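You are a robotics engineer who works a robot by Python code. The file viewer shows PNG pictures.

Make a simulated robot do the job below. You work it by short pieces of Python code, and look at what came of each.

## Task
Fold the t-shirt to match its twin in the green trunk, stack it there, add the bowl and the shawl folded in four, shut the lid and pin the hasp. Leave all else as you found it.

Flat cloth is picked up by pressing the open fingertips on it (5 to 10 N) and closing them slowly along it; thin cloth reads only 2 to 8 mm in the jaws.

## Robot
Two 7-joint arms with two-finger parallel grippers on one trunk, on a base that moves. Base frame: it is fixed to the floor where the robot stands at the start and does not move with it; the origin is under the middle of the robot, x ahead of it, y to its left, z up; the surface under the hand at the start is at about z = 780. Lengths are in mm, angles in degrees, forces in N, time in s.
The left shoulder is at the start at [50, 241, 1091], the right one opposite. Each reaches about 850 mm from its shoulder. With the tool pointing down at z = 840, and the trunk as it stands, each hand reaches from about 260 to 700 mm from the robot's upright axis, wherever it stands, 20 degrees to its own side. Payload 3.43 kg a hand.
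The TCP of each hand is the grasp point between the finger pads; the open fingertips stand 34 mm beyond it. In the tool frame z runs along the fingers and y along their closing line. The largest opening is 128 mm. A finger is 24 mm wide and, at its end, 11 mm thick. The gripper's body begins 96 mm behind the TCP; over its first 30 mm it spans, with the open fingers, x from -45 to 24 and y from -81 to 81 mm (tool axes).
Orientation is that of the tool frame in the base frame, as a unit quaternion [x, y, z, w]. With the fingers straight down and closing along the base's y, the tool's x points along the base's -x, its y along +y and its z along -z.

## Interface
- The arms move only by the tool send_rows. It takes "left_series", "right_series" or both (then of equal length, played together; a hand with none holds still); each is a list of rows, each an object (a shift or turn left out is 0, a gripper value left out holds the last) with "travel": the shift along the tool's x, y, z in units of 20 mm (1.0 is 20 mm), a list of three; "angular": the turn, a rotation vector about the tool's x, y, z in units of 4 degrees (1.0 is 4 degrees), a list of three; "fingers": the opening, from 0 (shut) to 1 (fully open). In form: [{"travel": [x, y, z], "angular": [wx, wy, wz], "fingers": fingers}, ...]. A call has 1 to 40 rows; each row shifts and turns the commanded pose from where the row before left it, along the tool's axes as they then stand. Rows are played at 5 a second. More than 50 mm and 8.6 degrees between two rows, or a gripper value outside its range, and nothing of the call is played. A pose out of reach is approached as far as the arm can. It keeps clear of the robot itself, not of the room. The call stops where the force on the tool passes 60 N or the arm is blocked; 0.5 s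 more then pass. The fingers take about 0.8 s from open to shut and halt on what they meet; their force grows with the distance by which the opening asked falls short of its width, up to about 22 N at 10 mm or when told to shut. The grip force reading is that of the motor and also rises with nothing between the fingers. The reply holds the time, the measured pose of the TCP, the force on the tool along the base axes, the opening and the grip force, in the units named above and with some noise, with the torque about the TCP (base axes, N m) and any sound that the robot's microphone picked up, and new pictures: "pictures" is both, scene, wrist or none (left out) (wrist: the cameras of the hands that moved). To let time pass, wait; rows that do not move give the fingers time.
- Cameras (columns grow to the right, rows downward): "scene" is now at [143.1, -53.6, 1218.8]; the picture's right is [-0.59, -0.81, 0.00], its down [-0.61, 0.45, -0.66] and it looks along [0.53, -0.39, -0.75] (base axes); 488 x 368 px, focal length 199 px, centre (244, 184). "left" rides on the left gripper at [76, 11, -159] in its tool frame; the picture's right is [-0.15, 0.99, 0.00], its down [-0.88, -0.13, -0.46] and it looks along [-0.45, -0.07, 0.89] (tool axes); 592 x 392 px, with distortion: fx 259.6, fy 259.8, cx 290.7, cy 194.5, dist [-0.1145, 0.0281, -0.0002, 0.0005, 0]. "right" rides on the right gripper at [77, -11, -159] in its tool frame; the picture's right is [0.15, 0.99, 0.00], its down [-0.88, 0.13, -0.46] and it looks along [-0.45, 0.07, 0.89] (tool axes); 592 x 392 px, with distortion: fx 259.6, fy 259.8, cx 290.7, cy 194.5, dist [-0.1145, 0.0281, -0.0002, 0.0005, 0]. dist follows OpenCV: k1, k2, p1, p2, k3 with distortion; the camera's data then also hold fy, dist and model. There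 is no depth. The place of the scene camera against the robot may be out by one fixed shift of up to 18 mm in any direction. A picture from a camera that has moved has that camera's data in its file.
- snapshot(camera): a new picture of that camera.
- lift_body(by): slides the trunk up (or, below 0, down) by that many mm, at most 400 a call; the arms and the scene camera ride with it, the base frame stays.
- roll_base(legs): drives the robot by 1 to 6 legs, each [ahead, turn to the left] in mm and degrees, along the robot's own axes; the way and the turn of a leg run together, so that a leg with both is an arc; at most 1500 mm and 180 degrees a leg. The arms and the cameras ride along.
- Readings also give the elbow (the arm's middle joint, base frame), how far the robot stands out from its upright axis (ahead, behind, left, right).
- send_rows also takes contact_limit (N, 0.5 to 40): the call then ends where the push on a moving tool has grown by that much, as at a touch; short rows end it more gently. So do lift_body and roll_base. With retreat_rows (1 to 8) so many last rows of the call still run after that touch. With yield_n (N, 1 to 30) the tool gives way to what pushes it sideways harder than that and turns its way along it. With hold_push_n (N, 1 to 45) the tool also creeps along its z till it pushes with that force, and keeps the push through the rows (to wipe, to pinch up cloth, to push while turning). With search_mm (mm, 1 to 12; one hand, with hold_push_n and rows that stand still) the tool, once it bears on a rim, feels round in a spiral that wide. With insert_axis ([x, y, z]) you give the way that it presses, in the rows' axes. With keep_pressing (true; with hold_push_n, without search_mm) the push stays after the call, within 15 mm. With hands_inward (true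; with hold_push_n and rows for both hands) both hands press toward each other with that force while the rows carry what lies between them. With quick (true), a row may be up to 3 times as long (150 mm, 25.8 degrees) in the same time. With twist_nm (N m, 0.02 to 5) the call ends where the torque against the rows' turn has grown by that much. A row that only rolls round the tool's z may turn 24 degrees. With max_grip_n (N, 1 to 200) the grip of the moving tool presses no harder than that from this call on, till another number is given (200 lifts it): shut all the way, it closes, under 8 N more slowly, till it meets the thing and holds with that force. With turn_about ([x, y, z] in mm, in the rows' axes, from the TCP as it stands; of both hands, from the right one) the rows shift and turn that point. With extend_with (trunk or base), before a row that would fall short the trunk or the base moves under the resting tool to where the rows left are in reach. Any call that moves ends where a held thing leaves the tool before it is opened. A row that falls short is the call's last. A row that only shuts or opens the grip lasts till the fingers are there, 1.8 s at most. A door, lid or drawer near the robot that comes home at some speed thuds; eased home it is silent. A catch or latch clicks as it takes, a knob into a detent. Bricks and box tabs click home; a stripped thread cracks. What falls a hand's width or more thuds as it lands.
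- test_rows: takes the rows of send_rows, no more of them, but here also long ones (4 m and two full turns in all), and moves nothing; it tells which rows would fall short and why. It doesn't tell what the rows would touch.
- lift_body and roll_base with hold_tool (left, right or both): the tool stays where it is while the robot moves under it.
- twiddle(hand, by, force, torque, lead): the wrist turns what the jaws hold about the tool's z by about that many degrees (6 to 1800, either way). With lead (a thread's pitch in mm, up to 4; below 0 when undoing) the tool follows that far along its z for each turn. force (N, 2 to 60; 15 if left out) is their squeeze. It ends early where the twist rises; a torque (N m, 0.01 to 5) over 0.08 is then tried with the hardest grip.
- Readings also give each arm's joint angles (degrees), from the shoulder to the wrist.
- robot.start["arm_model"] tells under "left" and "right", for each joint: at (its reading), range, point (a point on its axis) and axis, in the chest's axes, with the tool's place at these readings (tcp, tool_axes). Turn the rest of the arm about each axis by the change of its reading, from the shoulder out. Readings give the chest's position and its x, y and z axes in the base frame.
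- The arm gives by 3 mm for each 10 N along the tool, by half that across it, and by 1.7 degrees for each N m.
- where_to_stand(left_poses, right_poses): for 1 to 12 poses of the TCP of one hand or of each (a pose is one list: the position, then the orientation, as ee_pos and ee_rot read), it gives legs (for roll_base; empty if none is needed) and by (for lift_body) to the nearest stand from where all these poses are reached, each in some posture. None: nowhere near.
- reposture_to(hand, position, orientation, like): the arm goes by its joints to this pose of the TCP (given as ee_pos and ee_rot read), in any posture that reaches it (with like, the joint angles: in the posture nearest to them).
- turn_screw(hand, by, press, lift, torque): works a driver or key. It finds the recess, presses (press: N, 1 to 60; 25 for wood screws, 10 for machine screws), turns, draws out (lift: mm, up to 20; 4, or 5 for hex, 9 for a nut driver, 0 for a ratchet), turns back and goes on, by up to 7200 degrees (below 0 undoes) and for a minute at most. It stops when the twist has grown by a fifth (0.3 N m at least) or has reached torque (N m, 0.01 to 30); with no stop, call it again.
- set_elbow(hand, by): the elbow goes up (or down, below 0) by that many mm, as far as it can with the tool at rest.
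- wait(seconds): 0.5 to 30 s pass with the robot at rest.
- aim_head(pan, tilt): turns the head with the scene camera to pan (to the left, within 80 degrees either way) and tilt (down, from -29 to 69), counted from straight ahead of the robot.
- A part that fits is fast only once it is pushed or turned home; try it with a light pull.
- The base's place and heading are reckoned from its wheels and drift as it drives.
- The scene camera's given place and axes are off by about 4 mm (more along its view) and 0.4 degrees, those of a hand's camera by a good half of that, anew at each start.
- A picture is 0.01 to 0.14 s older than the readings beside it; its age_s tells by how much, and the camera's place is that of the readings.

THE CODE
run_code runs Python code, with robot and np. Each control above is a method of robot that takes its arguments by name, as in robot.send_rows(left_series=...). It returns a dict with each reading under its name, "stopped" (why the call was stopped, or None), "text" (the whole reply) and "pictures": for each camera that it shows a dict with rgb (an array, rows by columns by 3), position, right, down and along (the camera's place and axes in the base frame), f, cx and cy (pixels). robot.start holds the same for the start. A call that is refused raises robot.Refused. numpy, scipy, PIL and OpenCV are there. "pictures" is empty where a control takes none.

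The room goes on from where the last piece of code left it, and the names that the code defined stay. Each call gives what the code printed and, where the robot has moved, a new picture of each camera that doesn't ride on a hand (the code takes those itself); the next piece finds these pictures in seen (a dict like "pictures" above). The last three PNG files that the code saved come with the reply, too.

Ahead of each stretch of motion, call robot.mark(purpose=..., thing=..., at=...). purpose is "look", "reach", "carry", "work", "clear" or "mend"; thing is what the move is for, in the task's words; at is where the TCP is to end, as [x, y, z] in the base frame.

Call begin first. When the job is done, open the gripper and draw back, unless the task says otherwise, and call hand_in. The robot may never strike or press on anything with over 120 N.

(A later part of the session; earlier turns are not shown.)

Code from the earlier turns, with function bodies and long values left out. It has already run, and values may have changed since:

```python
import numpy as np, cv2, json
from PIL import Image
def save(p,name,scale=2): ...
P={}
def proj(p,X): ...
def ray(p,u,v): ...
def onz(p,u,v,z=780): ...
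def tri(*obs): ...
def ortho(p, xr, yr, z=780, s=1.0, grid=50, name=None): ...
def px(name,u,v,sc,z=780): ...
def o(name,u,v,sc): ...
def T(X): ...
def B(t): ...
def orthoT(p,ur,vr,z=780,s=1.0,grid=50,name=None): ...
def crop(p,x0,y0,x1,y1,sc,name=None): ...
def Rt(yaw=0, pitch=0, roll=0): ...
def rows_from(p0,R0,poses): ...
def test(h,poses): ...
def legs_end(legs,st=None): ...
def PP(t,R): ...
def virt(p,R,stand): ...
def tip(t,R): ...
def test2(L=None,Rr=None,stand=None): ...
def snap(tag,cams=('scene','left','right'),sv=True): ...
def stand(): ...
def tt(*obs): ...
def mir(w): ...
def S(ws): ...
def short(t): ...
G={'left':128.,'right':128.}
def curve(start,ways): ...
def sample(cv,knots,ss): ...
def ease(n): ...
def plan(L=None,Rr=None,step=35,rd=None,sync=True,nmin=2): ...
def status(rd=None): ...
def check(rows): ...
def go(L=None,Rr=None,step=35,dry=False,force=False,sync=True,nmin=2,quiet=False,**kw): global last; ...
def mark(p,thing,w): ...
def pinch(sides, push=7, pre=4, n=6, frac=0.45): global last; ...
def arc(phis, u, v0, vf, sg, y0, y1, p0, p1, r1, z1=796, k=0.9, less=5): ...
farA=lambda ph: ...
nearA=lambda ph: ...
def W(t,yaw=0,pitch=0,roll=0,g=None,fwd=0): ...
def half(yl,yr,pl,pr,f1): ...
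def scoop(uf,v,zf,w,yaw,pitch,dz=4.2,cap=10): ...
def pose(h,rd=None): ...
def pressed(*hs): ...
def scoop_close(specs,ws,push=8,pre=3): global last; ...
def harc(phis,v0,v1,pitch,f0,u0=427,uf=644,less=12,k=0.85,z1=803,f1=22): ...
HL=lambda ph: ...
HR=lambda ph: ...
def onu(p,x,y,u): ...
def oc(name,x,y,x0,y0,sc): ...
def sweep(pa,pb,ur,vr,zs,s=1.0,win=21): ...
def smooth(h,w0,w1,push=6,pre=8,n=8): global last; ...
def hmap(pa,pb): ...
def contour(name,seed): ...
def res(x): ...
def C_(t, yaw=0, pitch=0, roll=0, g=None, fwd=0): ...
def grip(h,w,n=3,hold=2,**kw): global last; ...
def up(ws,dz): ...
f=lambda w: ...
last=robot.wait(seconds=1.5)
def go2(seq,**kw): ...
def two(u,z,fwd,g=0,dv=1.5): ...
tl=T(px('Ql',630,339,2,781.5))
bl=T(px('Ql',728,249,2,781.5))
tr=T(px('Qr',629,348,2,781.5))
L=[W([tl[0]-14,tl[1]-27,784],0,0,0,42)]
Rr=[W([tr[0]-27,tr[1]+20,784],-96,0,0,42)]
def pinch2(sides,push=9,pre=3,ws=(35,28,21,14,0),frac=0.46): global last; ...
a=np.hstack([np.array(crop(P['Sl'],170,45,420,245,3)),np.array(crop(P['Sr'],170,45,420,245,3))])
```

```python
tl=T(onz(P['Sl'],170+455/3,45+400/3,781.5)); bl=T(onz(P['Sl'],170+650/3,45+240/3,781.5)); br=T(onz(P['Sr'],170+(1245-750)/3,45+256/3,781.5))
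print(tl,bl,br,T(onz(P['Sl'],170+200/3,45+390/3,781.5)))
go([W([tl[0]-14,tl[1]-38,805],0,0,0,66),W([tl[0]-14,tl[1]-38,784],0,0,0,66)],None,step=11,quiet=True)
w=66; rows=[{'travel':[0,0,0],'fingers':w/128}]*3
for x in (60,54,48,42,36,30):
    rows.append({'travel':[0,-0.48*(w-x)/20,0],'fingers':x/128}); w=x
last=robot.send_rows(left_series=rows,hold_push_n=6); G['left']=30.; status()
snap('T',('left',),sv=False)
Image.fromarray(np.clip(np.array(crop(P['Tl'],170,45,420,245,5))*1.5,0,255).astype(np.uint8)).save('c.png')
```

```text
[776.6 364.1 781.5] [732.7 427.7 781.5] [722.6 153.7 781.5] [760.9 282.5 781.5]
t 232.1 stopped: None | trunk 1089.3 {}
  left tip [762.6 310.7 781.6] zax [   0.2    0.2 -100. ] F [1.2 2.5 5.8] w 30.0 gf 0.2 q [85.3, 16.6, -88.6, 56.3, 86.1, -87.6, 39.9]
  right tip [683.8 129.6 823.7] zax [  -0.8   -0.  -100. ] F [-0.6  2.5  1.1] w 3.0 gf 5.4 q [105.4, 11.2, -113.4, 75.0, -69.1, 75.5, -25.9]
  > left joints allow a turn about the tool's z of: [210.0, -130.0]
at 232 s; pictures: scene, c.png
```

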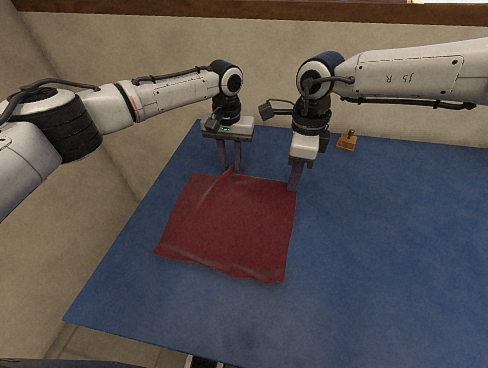

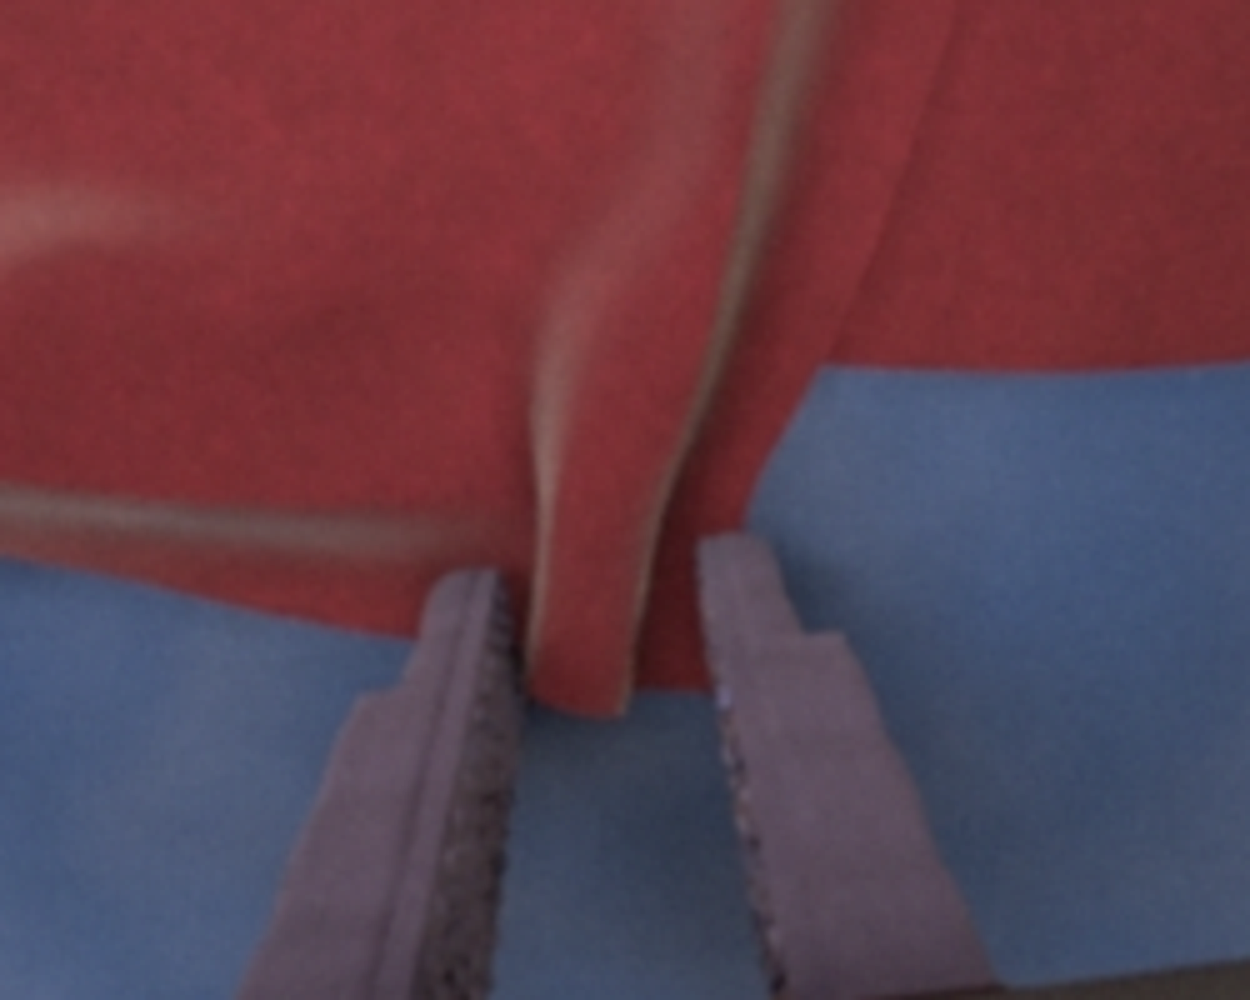

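```python
w=30; rows=[]
for x in (22,14,0):
    rows.append({'travel':[0,-0.46*(w-x)/20,0],'fingers':x/128}); w=x
rows+=[{'travel':[0,0,0],'fingers':0}]*3
last=robot.send_rows(left_series=rows); G['left']=0.; status()
pressed('left')
def peel(ph,f,k=0.97):
    c,s_=np.cos(np.radians(ph)),np.sin(np.radians(ph))
    uL=465+(445-465)*f; rL=297+(272-297)*f; uR=452+(440-452)*f; rR=237+(234-237)*f
    return (W([uL+rL*c,297+(356-297)*f,784+k*rL*s_],10*f,0,0,0,-6*s_),W([uR+rR*c,129+(176-129)*f,784+k*rR*s_],-96+6*f,0,0,0,-6*s_))
up_=[peel(12,0),peel(35,0.15),peel(60,0.5),peel(84,1.0)]
print(test2([a for a,b in up_],[b for a,b in up_]))
if last['left_width']>1 and go2(up_,step=24):
    snap('U',sv=False)
    Image.fromarray(np.clip(np.array(crop(P['Us'],60,60,420,368,4))*1.4,0,255).astype(np.uint8)).save('c.png')
    for c in 'lr': Image.fromarray(np.clip(np.array(crop(P['U'+c],0,0,592,280,2))*1.6,0,255).astype(np.uint8)).save(f'U{c}.png')
```

```text
t 233.8 stopped: None | trunk 1089.3 {}
  left tip [762.4 295.3 781.7] zax [   0.4    0.  -100. ] F [2.9 0.1 4.6] w 3.0 gf 6.3 q [85.2, 14.6, -88.3, 55.2, 85.9, -87.6, 40.8]
  right tip [683.9 129.4 823.7] zax [  -0.8   -0.  -100. ] F [-0.7  2.5  1.1] w 3.0 gf 5.6 q [105.4, 11.2, -113.4, 75.0, -69.1, 75.5, -25.9]
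  > left joints allow a turn about the tool's z of: [210.0, -130.0]
every row is in reach
t 238.5 stopped: None | trunk 1090.1 {}
  left tip [ 474.5  356.5 1045.1] zax [-10.7   0.  -99.4] F [ 0.5  0.6 -0.3] w 3.0 gf 6.4 q [126.1, 46.0, -87.8, 113.5, 131.3, -106.5, 83.8]
  right tip [ 464.3  176.8 1009.2] zax [-10.5  -0.3 -99.5] F [2.9 3.1 1.4] w 3.0 gf 5.3 q [129.6, 13.8, -95.6, 102.7, -45.6, 87.2, -4.8]
  > left joints allow a turn about the tool's z of: [260.0, -120.0]
  > right joints allow a turn about the tool's z of: [220.0, -180.0]
at 239 s; pictures: scene, c.png, Ul.png, Ur.png
```

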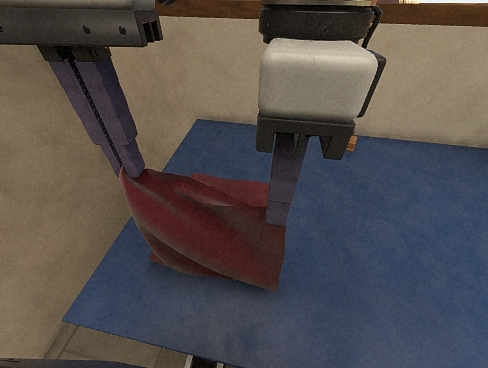

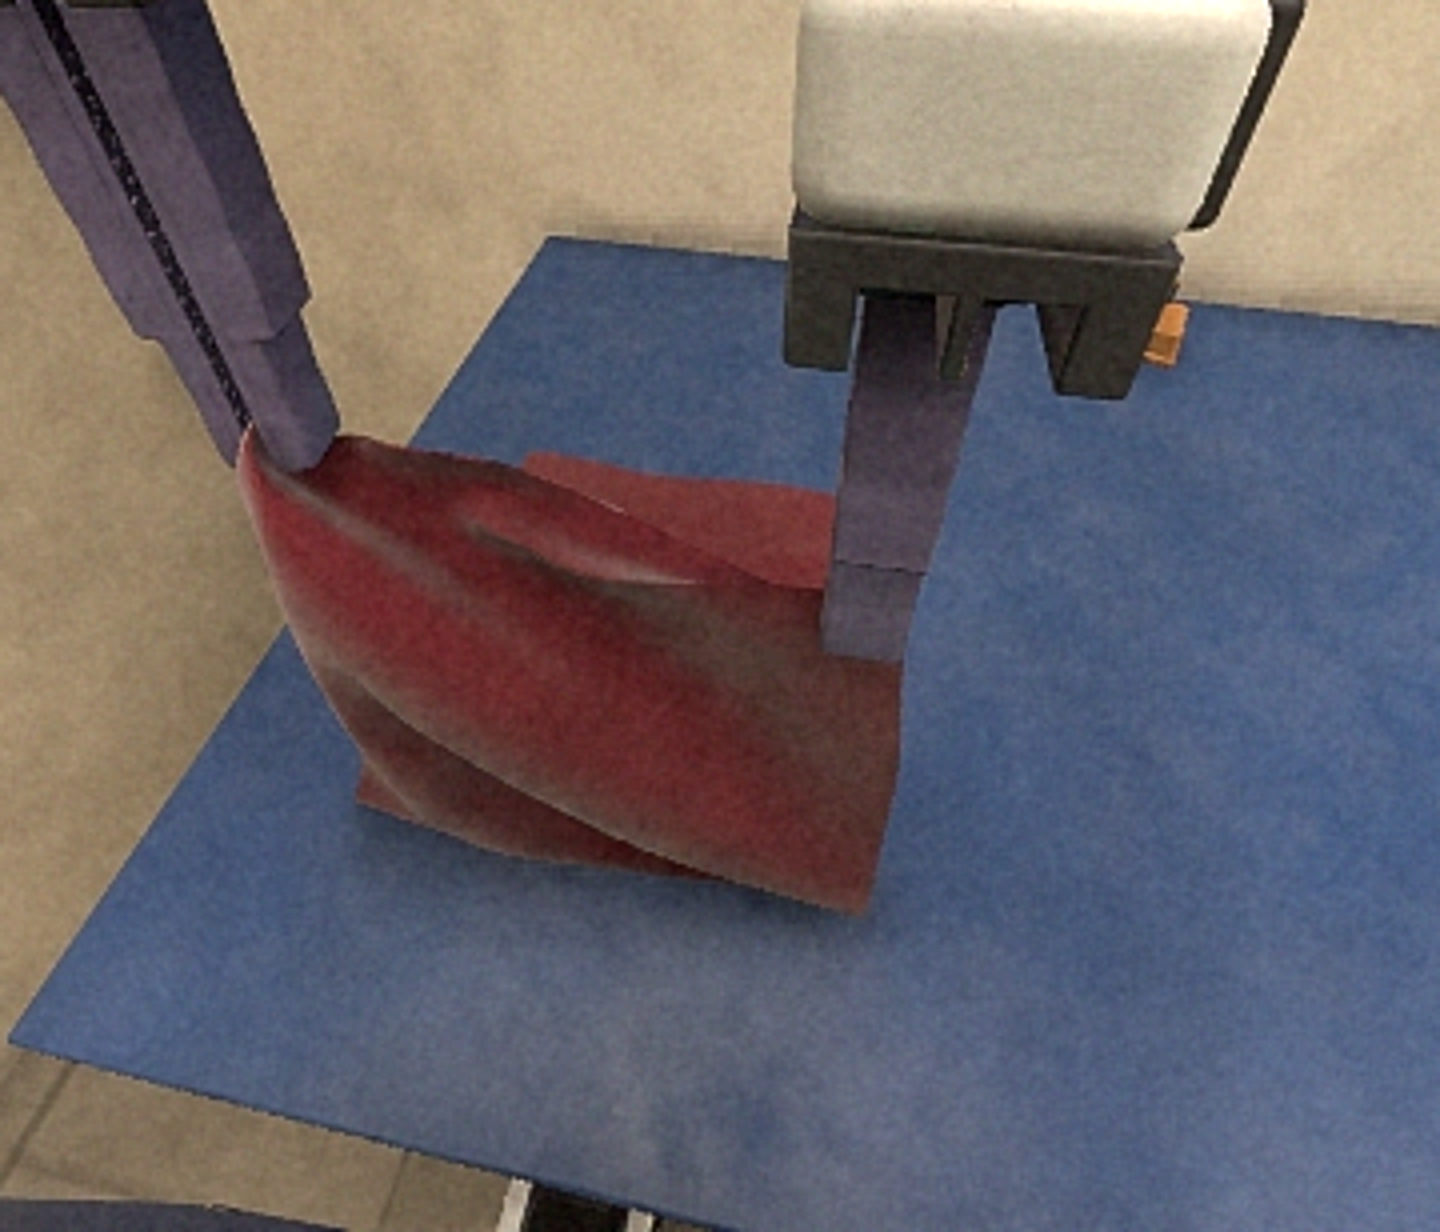

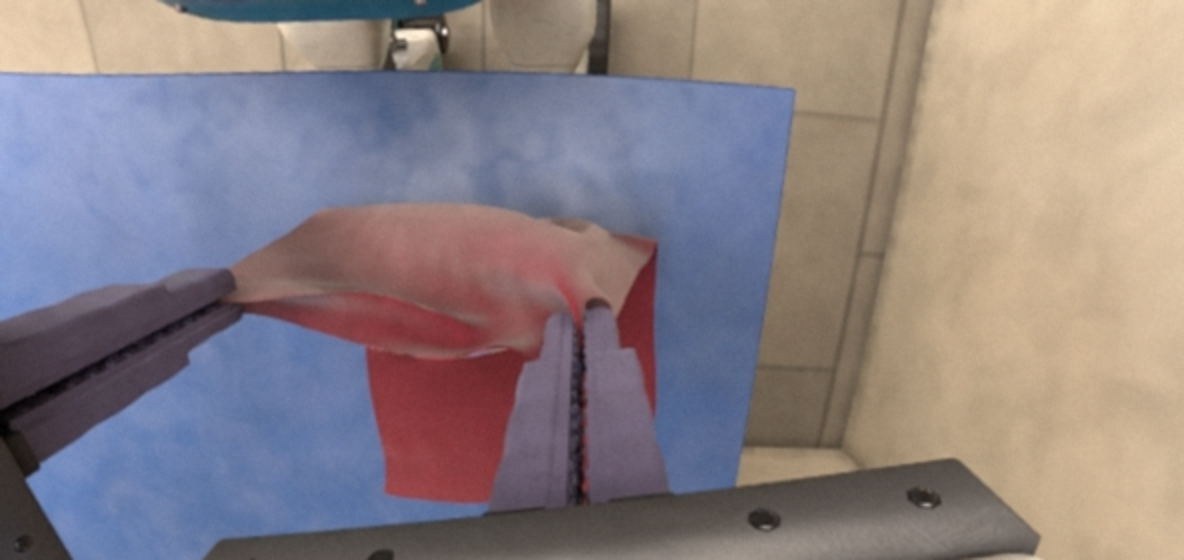

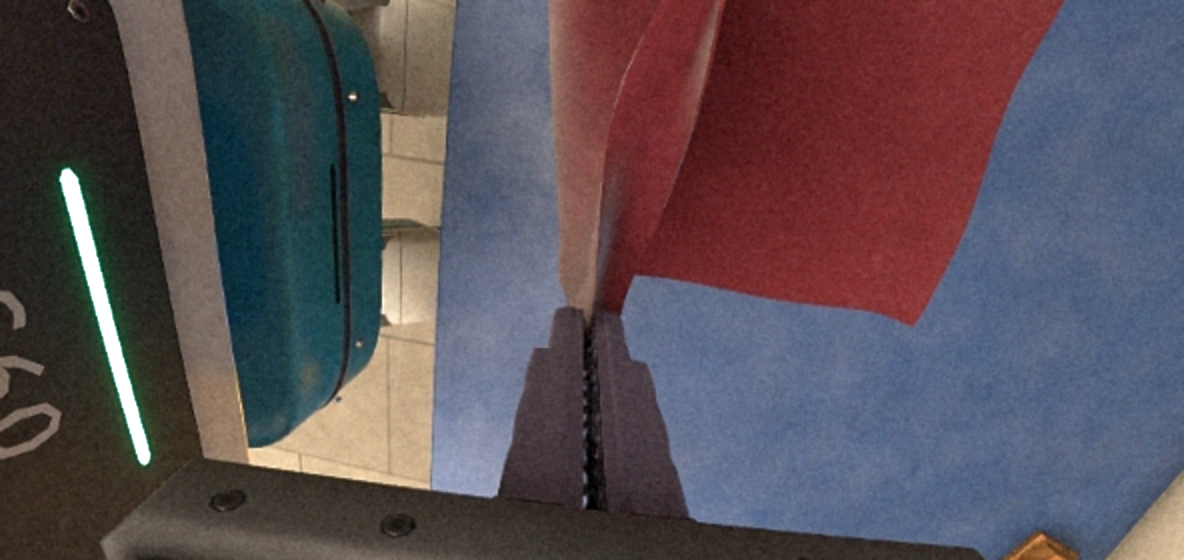

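```python
br=T(px('Ur',913,325,2,781.5)); br2=T(px('Ul',386,493,2,781.5)); bl=T(onz(P['Us'],60+532/4,60+453/4,787)); print(br,br2,bl,T(px('Ur',640,276,2,781.5)),T(px('Ul',657,242,2,785)))
def lay(ph,k=0.95):
    c,s_=np.cos(np.radians(ph)),np.sin(np.radians(ph))
    return (W([446+(bl[0]-16-446)*c,bl[1]-72,787+k*270*s_],8,0,0,0,-6*s_),W([441+(br[0]-48-441)*c,br[1]+22,787+k*232*s_],-90,0,0,0,-6*s_))
if go2([lay(65),lay(45),lay(25),lay(10),lay(0.5)],step=24):
    snap('V',sv=False)
    Image.fromarray(np.clip(orthoT(P['Vs'],(380,860),(60,500),z=787,s=2)*1.5,0,255).astype(np.uint8)).save('o.png')
    for c in 'lr': Image.fromarray(np.clip(np.array(crop(P['V'+c],0,0,592,280,2))*1.6,0,255).astype(np.uint8)).save(f'V{c}.png')
```

```text
[723.5 154.8 781.5] [715.1 155.3 781.5] [726.6 421.5 787. ] [491.4 151.7 781.5] [456.1 422.5 785. ]
t 243.3 stopped: None | trunk 1090.1 {}
  left tip [709.9 351.3 788.8] zax [  -0.7    0.3 -100. ] F [-0.3  0.1  0.3] w 3.0 gf 6.5 q [94.8, 29.7, -103.6, 77.8, 96.7, -80.3, 55.1]
  right tip [676.3 175.8 789. ] zax [   0.    0. -100.] F [0.3 2.8 3. ] w 3.0 gf 5.2 q [101.2, 4.0, -113.7, 71.0, -71.2, 72.7, -27.8]
  > left joints allow a turn about the tool's z of: [220.0, -130.0]
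  > right joints allow a turn about the tool's z of: [210.0, -140.0]
at 243 s; pictures: scene, o.png, Vl.png, Vr.png
```

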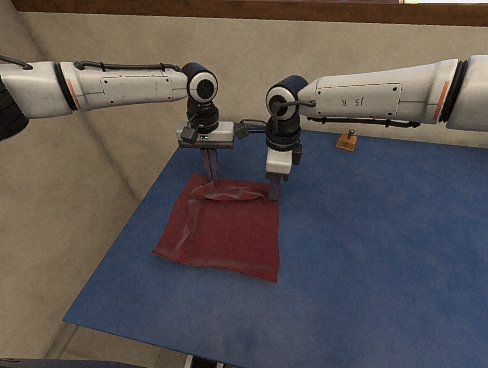

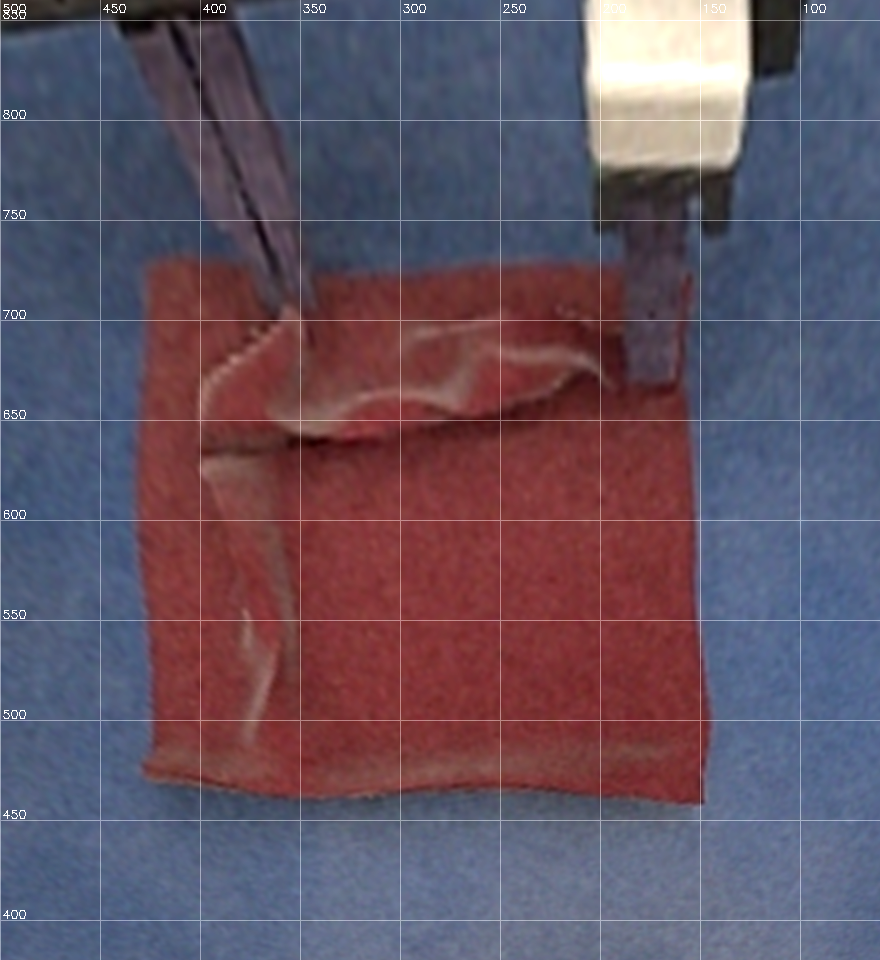

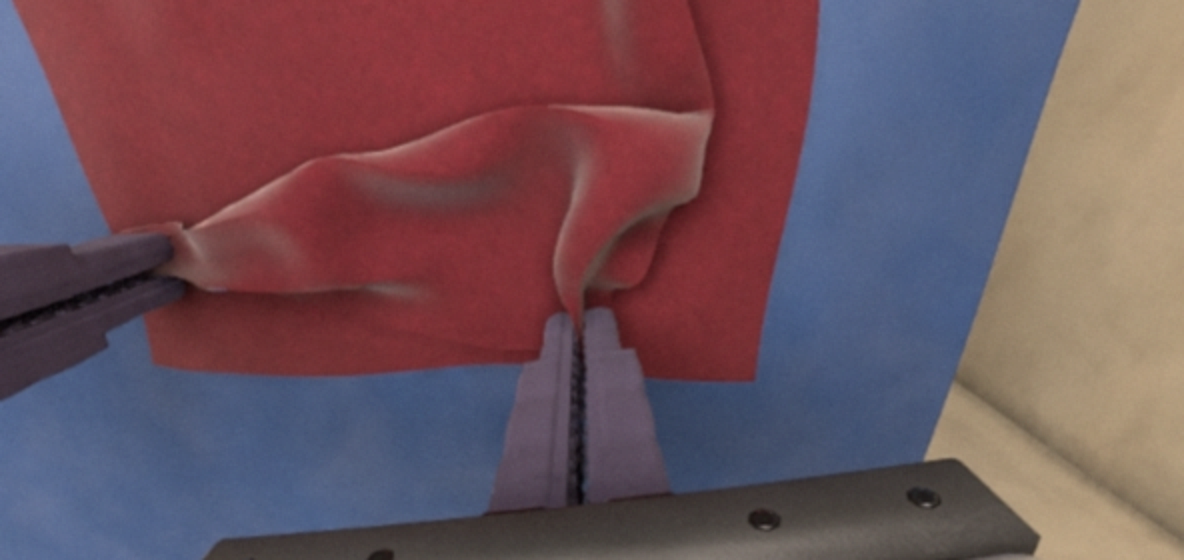

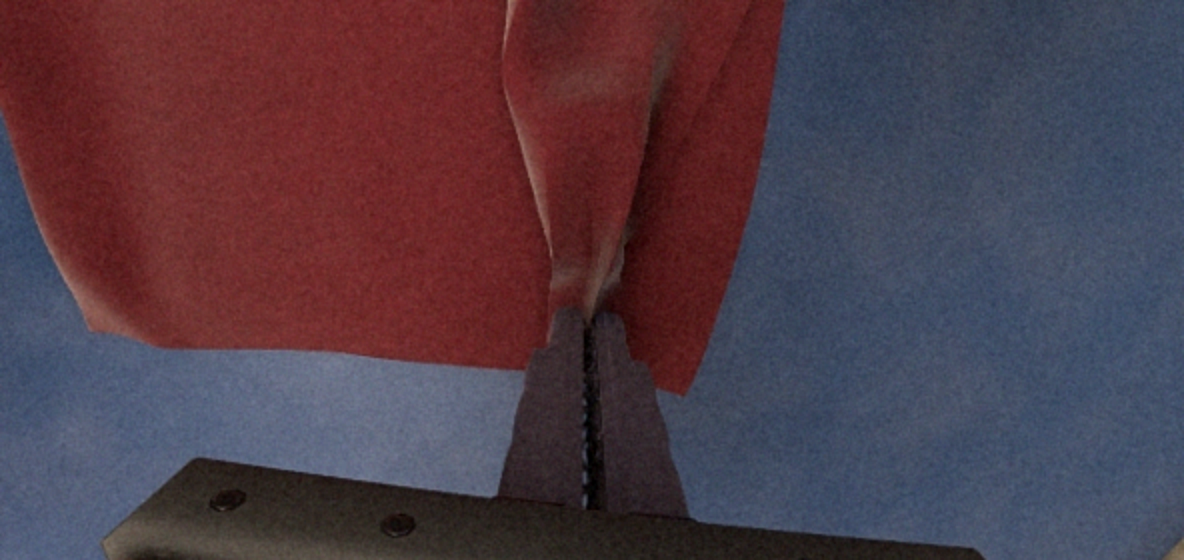

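```python
def at(uL,zL,uR,zR,fw): return (W([uL,353,zL],8,0,0,0,fw),W([uR,176,zR],-90,0,0,0,fw))
seq=[at(715,860,668,852,0),at(650,975,612,948,-4),at(530,1040,505,1003,-9),at(440,1042,432,1005,-14),at(402,1022,400,988,-17)]
print(test2([a for a,b in seq],[b for a,b in seq]))
if go2(seq,step=28):
    snap('W',sv=False)
    Image.fromarray(np.clip(np.array(crop(P['Ws'],60,60,420,368,4))*1.4,0,255).astype(np.uint8)).save('c.png')
    for c in 'lr': Image.fromarray(np.clip(np.array(crop(P['W'+c],0,0,592,280,2))*1.6,0,255).astype(np.uint8)).save(f'W{c}.png')
```

```text
every row is in reach
t 247.5 stopped: None | trunk 1089.2 {}
  left tip [ 401.3  351.9 1021. ] zax [-28.8  -0.4 -95.8] F [0.9 0.5 0.1] w 3.0 gf 6.6 q [127.8, 48.5, -92.1, 122.2, 142.1, -101.9, 87.1]
  right tip [399.9 175.  988.2] zax [-29.3  -0.3 -95.6] F [1.  2.3 2.6] w 3.0 gf 5.6 q [125.3, 14.5, -94.3, 108.4, -38.8, 84.6, -0.8]
  > left joints allow a turn about the tool's z of: [270.0, -110.0]
  > right joints allow a turn about the tool's z of: [220.0, -190.0]
at 250 s; pictures: scene, c.png, Wl.png, Wr.png
```

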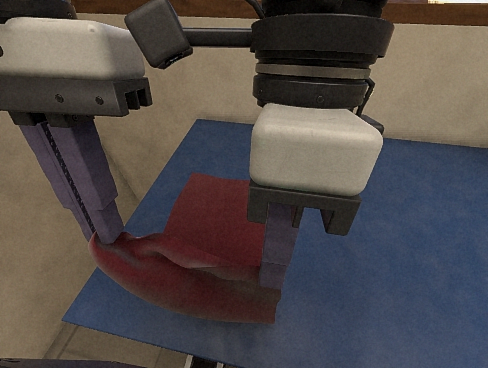

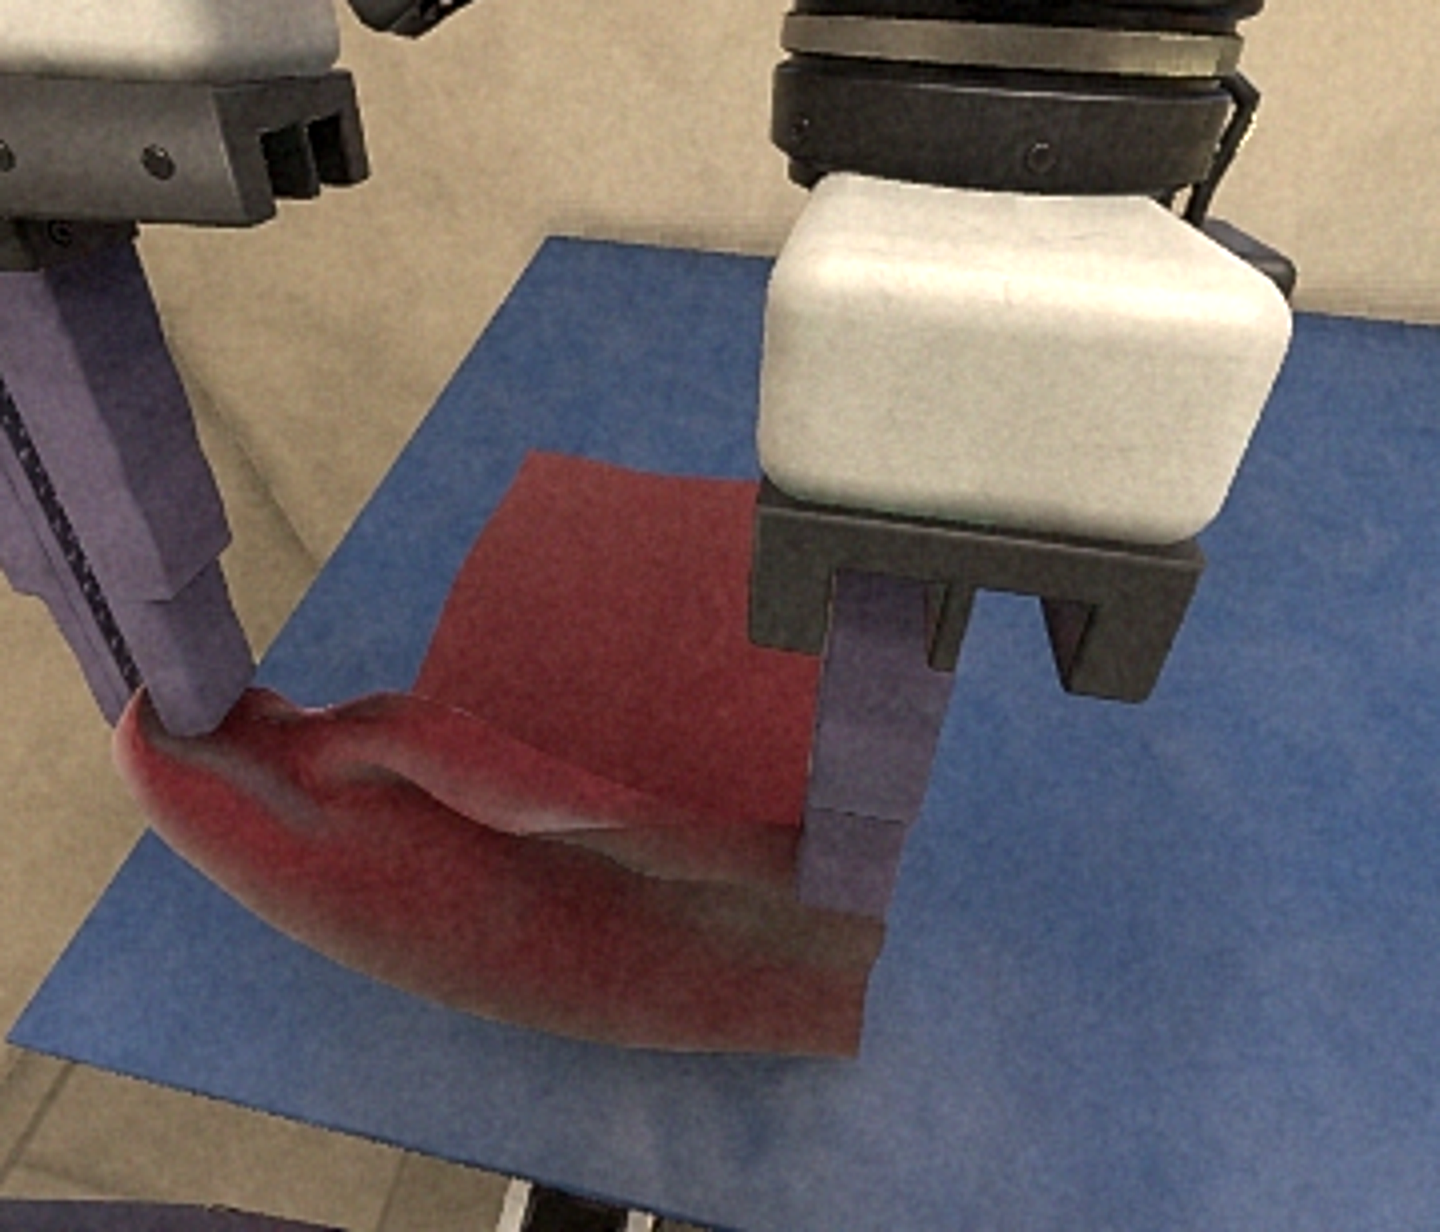

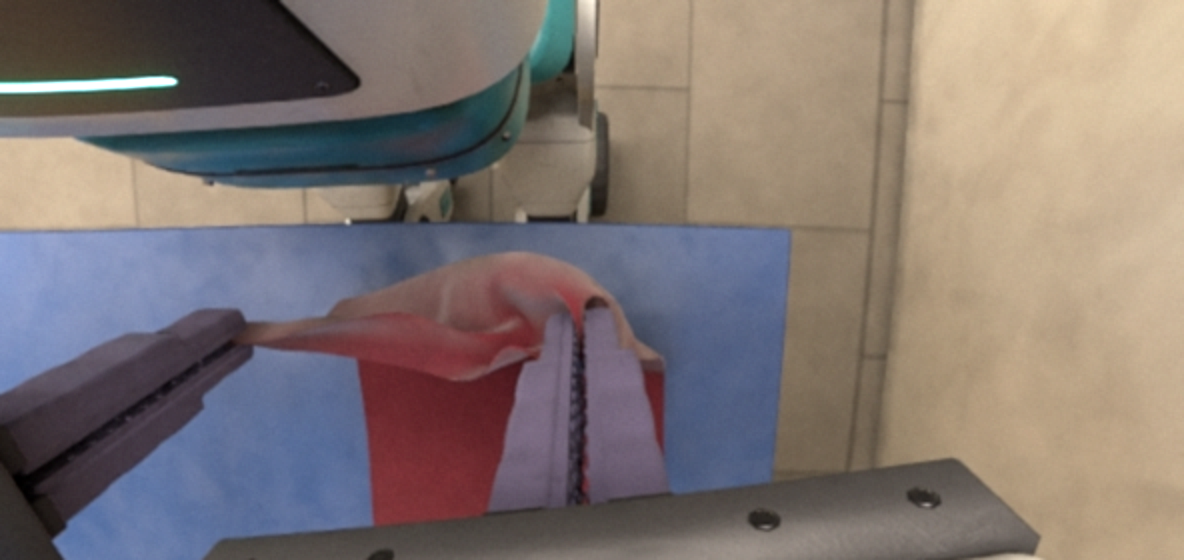

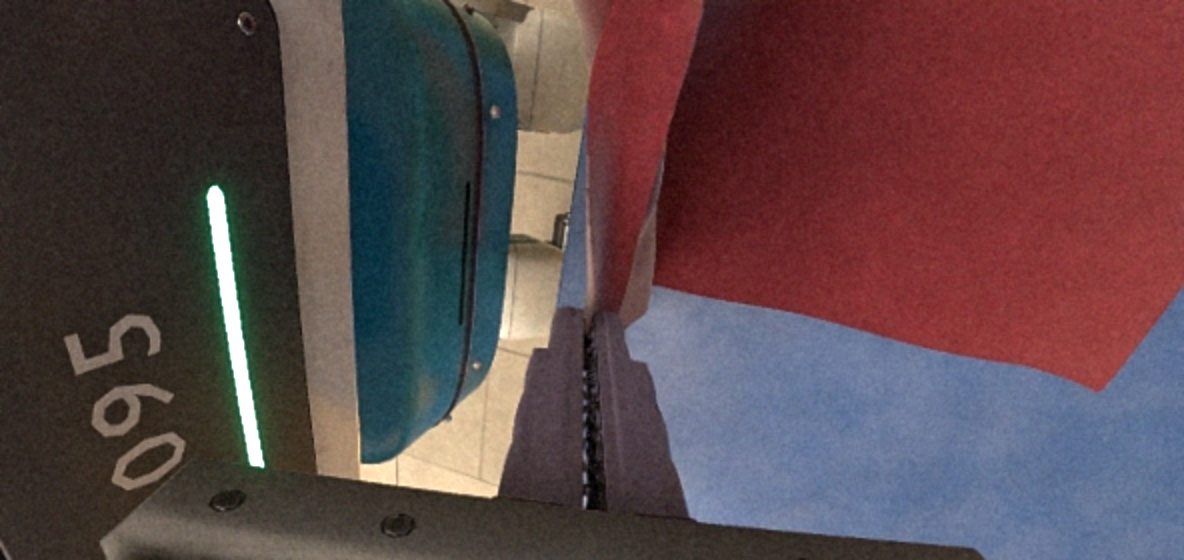

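```python
print('R peel',T(px('Wr',655,286,2,783)),'L peel',T(px('Wl',665,370,2,785)),'R peel from left cam',T(px('Wl',360,358,2,783)))
print('BR',T(px('Wr',1101,392,2,781.5)),'BL',T(onz(P['Ws'],60+532/4,60+453/4,787)))
print('bulge R',tt((P['Ws'],60+856/4,60+1055/4),o('Wl',335,305,2)))
```

```text
R peel [399.1 150.9 783. ] L peel [446.9 423.  785. ] R peel from left cam [434.8 155.6 783. ]
BR [727.1 153.9 781.5] BL [725.6 421.  787. ]
bulge R (array([386.5, 149.7, 809.5]), array([1.4, 1.4]))
at 250 s; pictures: none, as the robot has not moved
```

```python
def at(uL,zL,uR,zR,fw,vL=353): return (W([uL,vL,zL],8,0,0,0,fw),W([uR,176,zR],-90,0,0,0,fw))
seq=[at(412,1000,415,984,-15),at(490,1005,485,983,-11),at(590,975,570,948,-7),at(670,900,640,882,-3),at(703,830,668,824,0),at(712,790,678,790,0,351)]
if go2(seq,step=24):
    snap('X',sv=False)
    Image.fromarray(np.clip(orthoT(P['Xs'],(380,860),(60,500),z=787,s=2)*1.5,0,255).astype(np.uint8)).save('o.png')
    for c in 'lr': Image.fromarray(np.clip(np.array(crop(P['X'+c],0,0,592,280,2))*1.6,0,255).astype(np.uint8)).save(f'X{c}.png')
```

```text
t 253.9 stopped: None | trunk 1089.6 {}
  left tip [711.4 351.5 788.7] zax [  -0.1    0.6 -100. ] F [ 0.4 -0.5 -0.3] w 3.0 gf 6.3 q [96.9, 29.2, -106.9, 77.8, 98.7, -78.4, 54.6]
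  right tip [678.  177.7 790.6] zax [   0.2    0.6 -100. ] F [1.  4.5 1.6] w 3.0 gf 5.2 q [101.9, 3.6, -114.6, 70.7, -70.0, 72.0, -28.9]
  > left joints allow a turn about the tool's z of: [220.0, -120.0]
  > right joints allow a turn about the tool's z of: [210.0, -140.0]
at 254 s; pictures: scene, o.png, Xl.png, Xr.png
```

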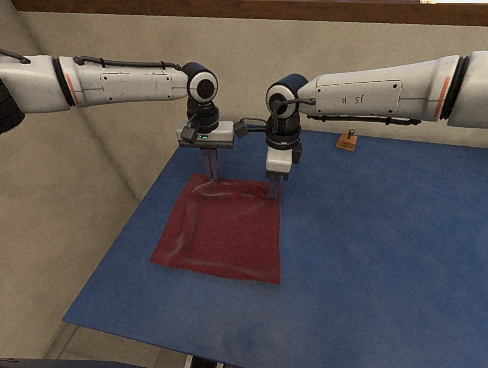

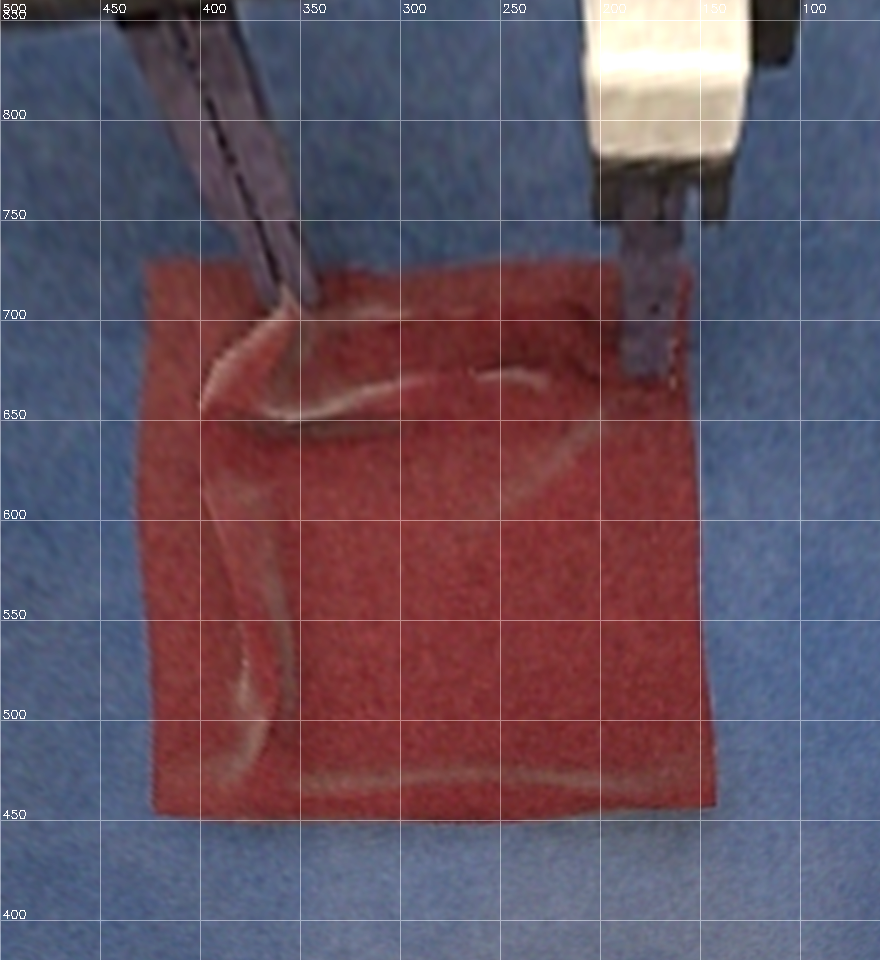

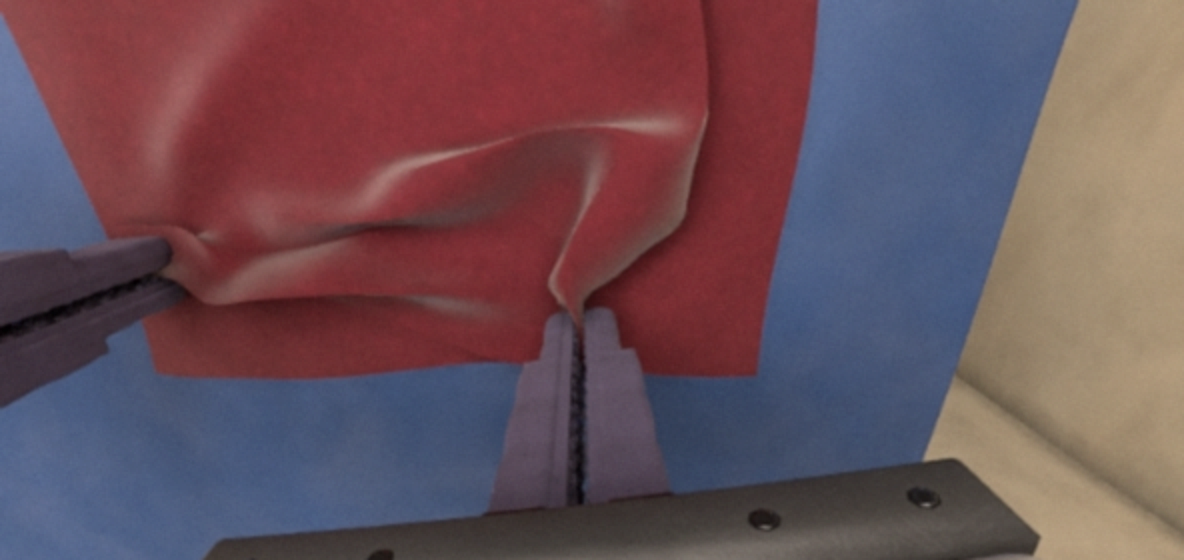

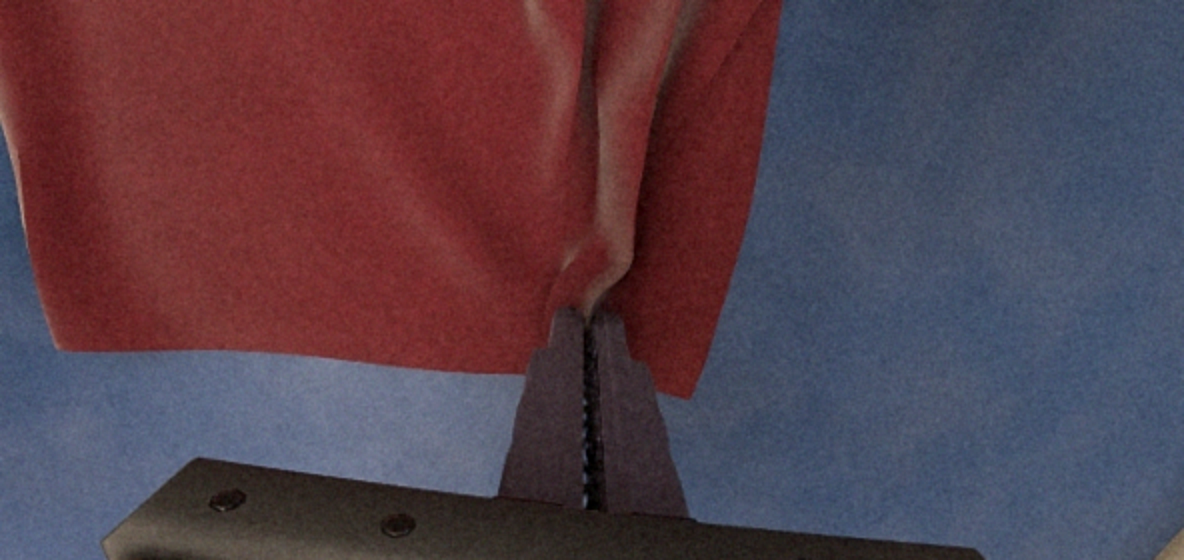

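```python
go([W([724,354,790],5,0,0,0),W([724,354,785],5,0,0,0)],[W([686,176,790],-90,0,0,0),W([686,176,785],-90,0,0,0)],step=6,quiet=True)
kw={}
for h,w1 in (('left',66),('right',42)):
    rows=[{'travel':[0,0,0],'fingers':0}]*3; w=3
    for i in range(7):
        x=3+(w1-3)*(i+1)/7; rows.append({'travel':[0,0.5*(x-w)/20,0],'fingers':x/128}); w=x
    rows.append({'travel':[0,0,0],'fingers':w/128}); kw[h+'_series']=rows; G[h]=float(w1)
last=robot.send_rows(hold_push_n=4,**kw); status()
snap('Y',sv=False)
Image.fromarray(np.clip(orthoT(P['Ys'],(380,860),(60,500),z=787,s=2)*1.5,0,255).astype(np.uint8)).save('o.png')
for c in 'lr': Image.fromarray(np.clip(np.array(crop(P['Y'+c],0,0,592,280,2))*1.6,0,255).astype(np.uint8)).save(f'Y{c}.png')
```

```text
t 257.9 stopped: None | trunk 1089.5 {}
  left tip [721.4 386.2 784.3] zax [  -0.5   -0.9 -100. ] F [-0.3 -0.9 -1. ] w 65.9 gf 0.2 q [95.4, 32.6, -105.7, 75.2, 98.3, -78.8, 46.1]
  right tip [704.9 176.4 784.5] zax [  -0.4   -0.2 -100. ] F [-0.8  0.6  4.3] w 42.5 gf 0.2 q [99.0, 0.6, -114.2, 60.6, -69.5, 74.3, -35.0]
  > left joints allow a turn about the tool's z of: [210.0, -130.0]
  > right joints allow a turn about the tool's z of: [220.0, -140.0]
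at 258 s; pictures: scene, o.png, Yl.png, Yr.png
```

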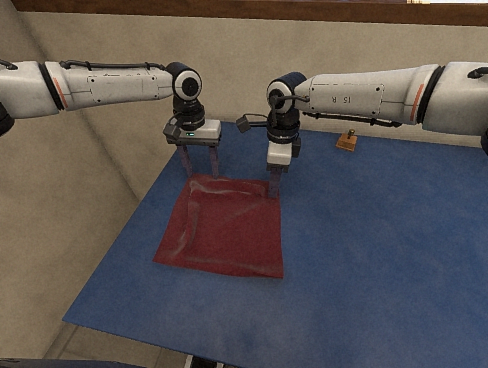

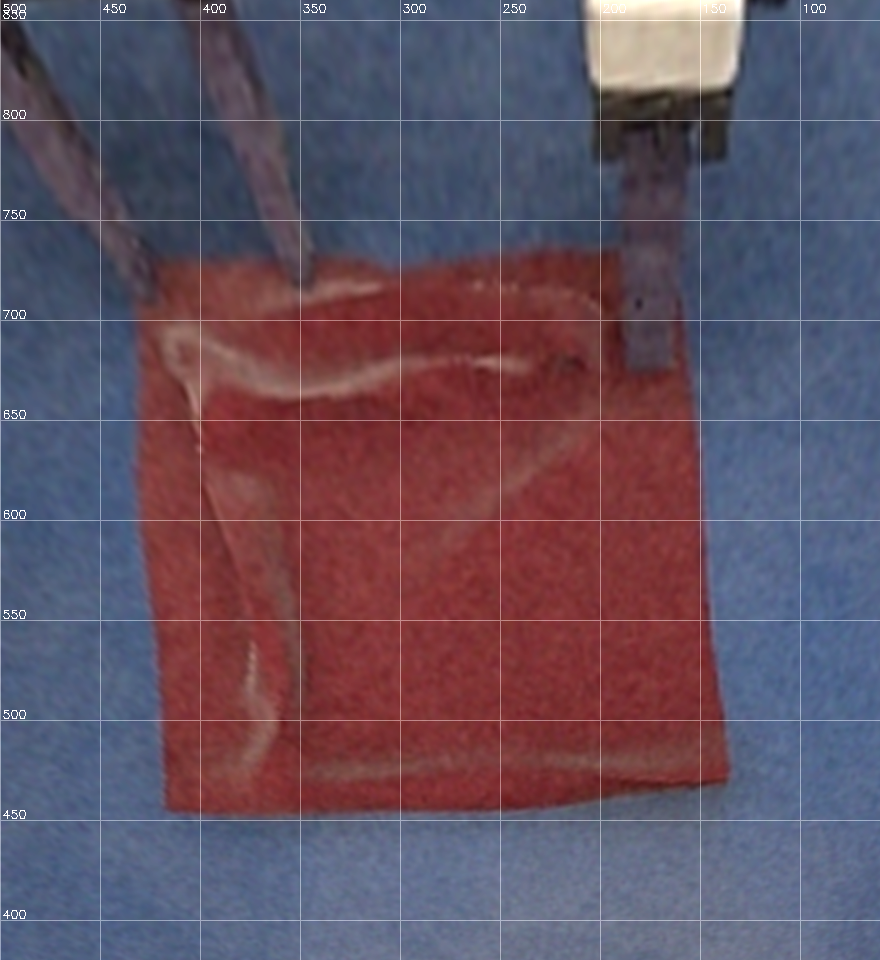

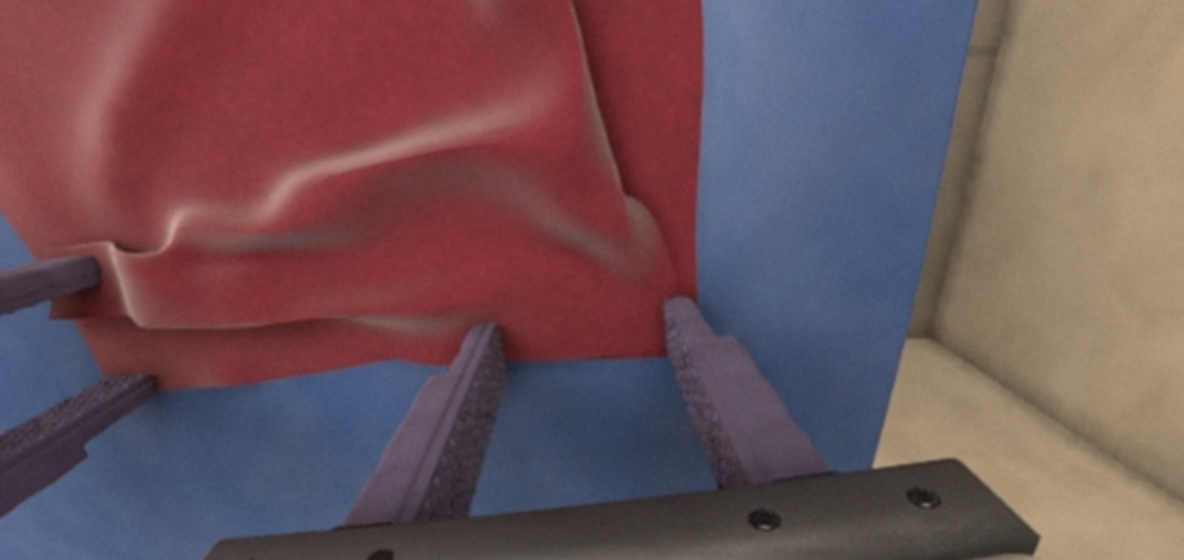

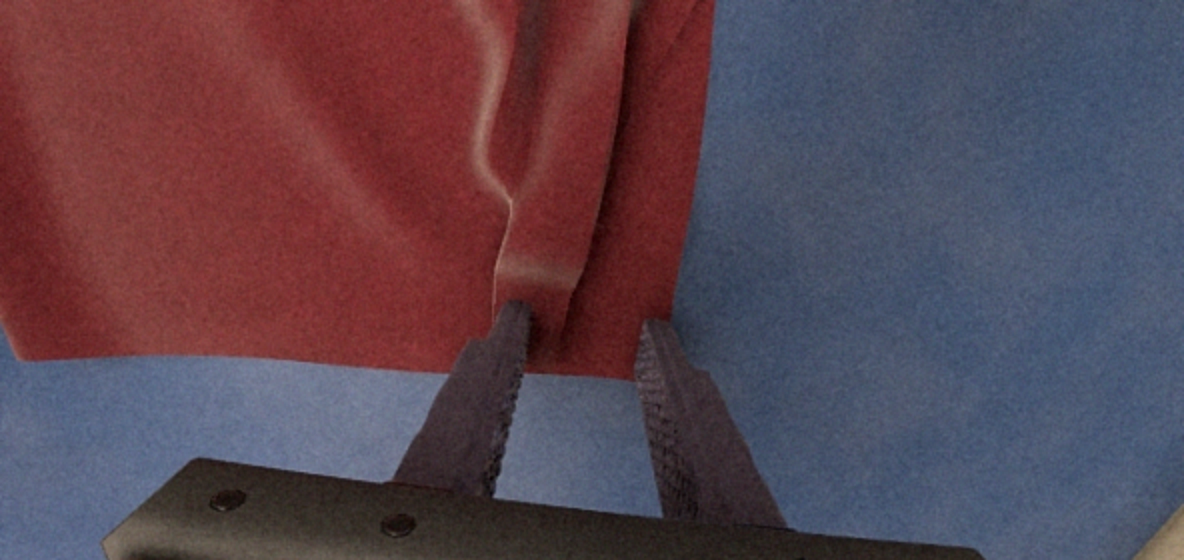

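```python
pressed('right')
for nm,(L,Rr) in dict(leftfar=([W([700,290,830],0,8,0,70)],[W([482,278,830],0,-8,0,70)]),rightfar=([W([482,278,830],0,-8,0,70)],[W([700,290,830],0,12,0,70)])).items():
    print(nm,short(test2(L,Rr)))
L=[W([721,386,815],5,0,0,66),W([712,330,850],2,4,0,70),W([702,292,850],0,6,0,70)]
Rr=[W([705,176,815],-90,0,0,44),W([560,170,860],-45,-3,0,60),W([482,278,850],0,-6,0,70)]
mark('reach','shawl, middle line for the second fold',L[-1])
if go(L,Rr,step=32):
    snap('Z',sv=False)
    Image.fromarray(np.clip(orthoT(P['Zs'],(380,860),(60,500),z=787,s=2)*1.5,0,255).astype(np.uint8)).save('o.png')
    for c in 'lr': Image.fromarray(np.clip(np.array(crop(P['Z'+c],0,0,592,280,2))*1.6,0,255).astype(np.uint8)).save(f'Z{c}.png')
```

```text
leftfar OK
rightfar OK
t 262.2 stopped: None | trunk 1089.8 {}
  left tip [701.4 291.1 849.7] zax [ 11.    0.3 -99.4] F [ 0.7  0.2 -1.1] w 68.8 gf 0.1 q [102.3, 25.9, -102.5, 86.3, 96.0, -80.7, 59.3]
  right tip [482.1 278.5 851.2] zax [-10.6  -0.3 -99.4] F [2.4 0.4 1.1] w 70.7 gf 0.1 q [105.1, -5.2, -98.5, 91.7, -68.9, 79.7, -86.6]
  > left joints allow a turn about the tool's z of: [230.0, -110.0]
  > right joints allow a turn about the tool's z of: [180.0, -90.0]
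at 262 s; pictures: scene, o.png, Zl.png, Zr.png
```

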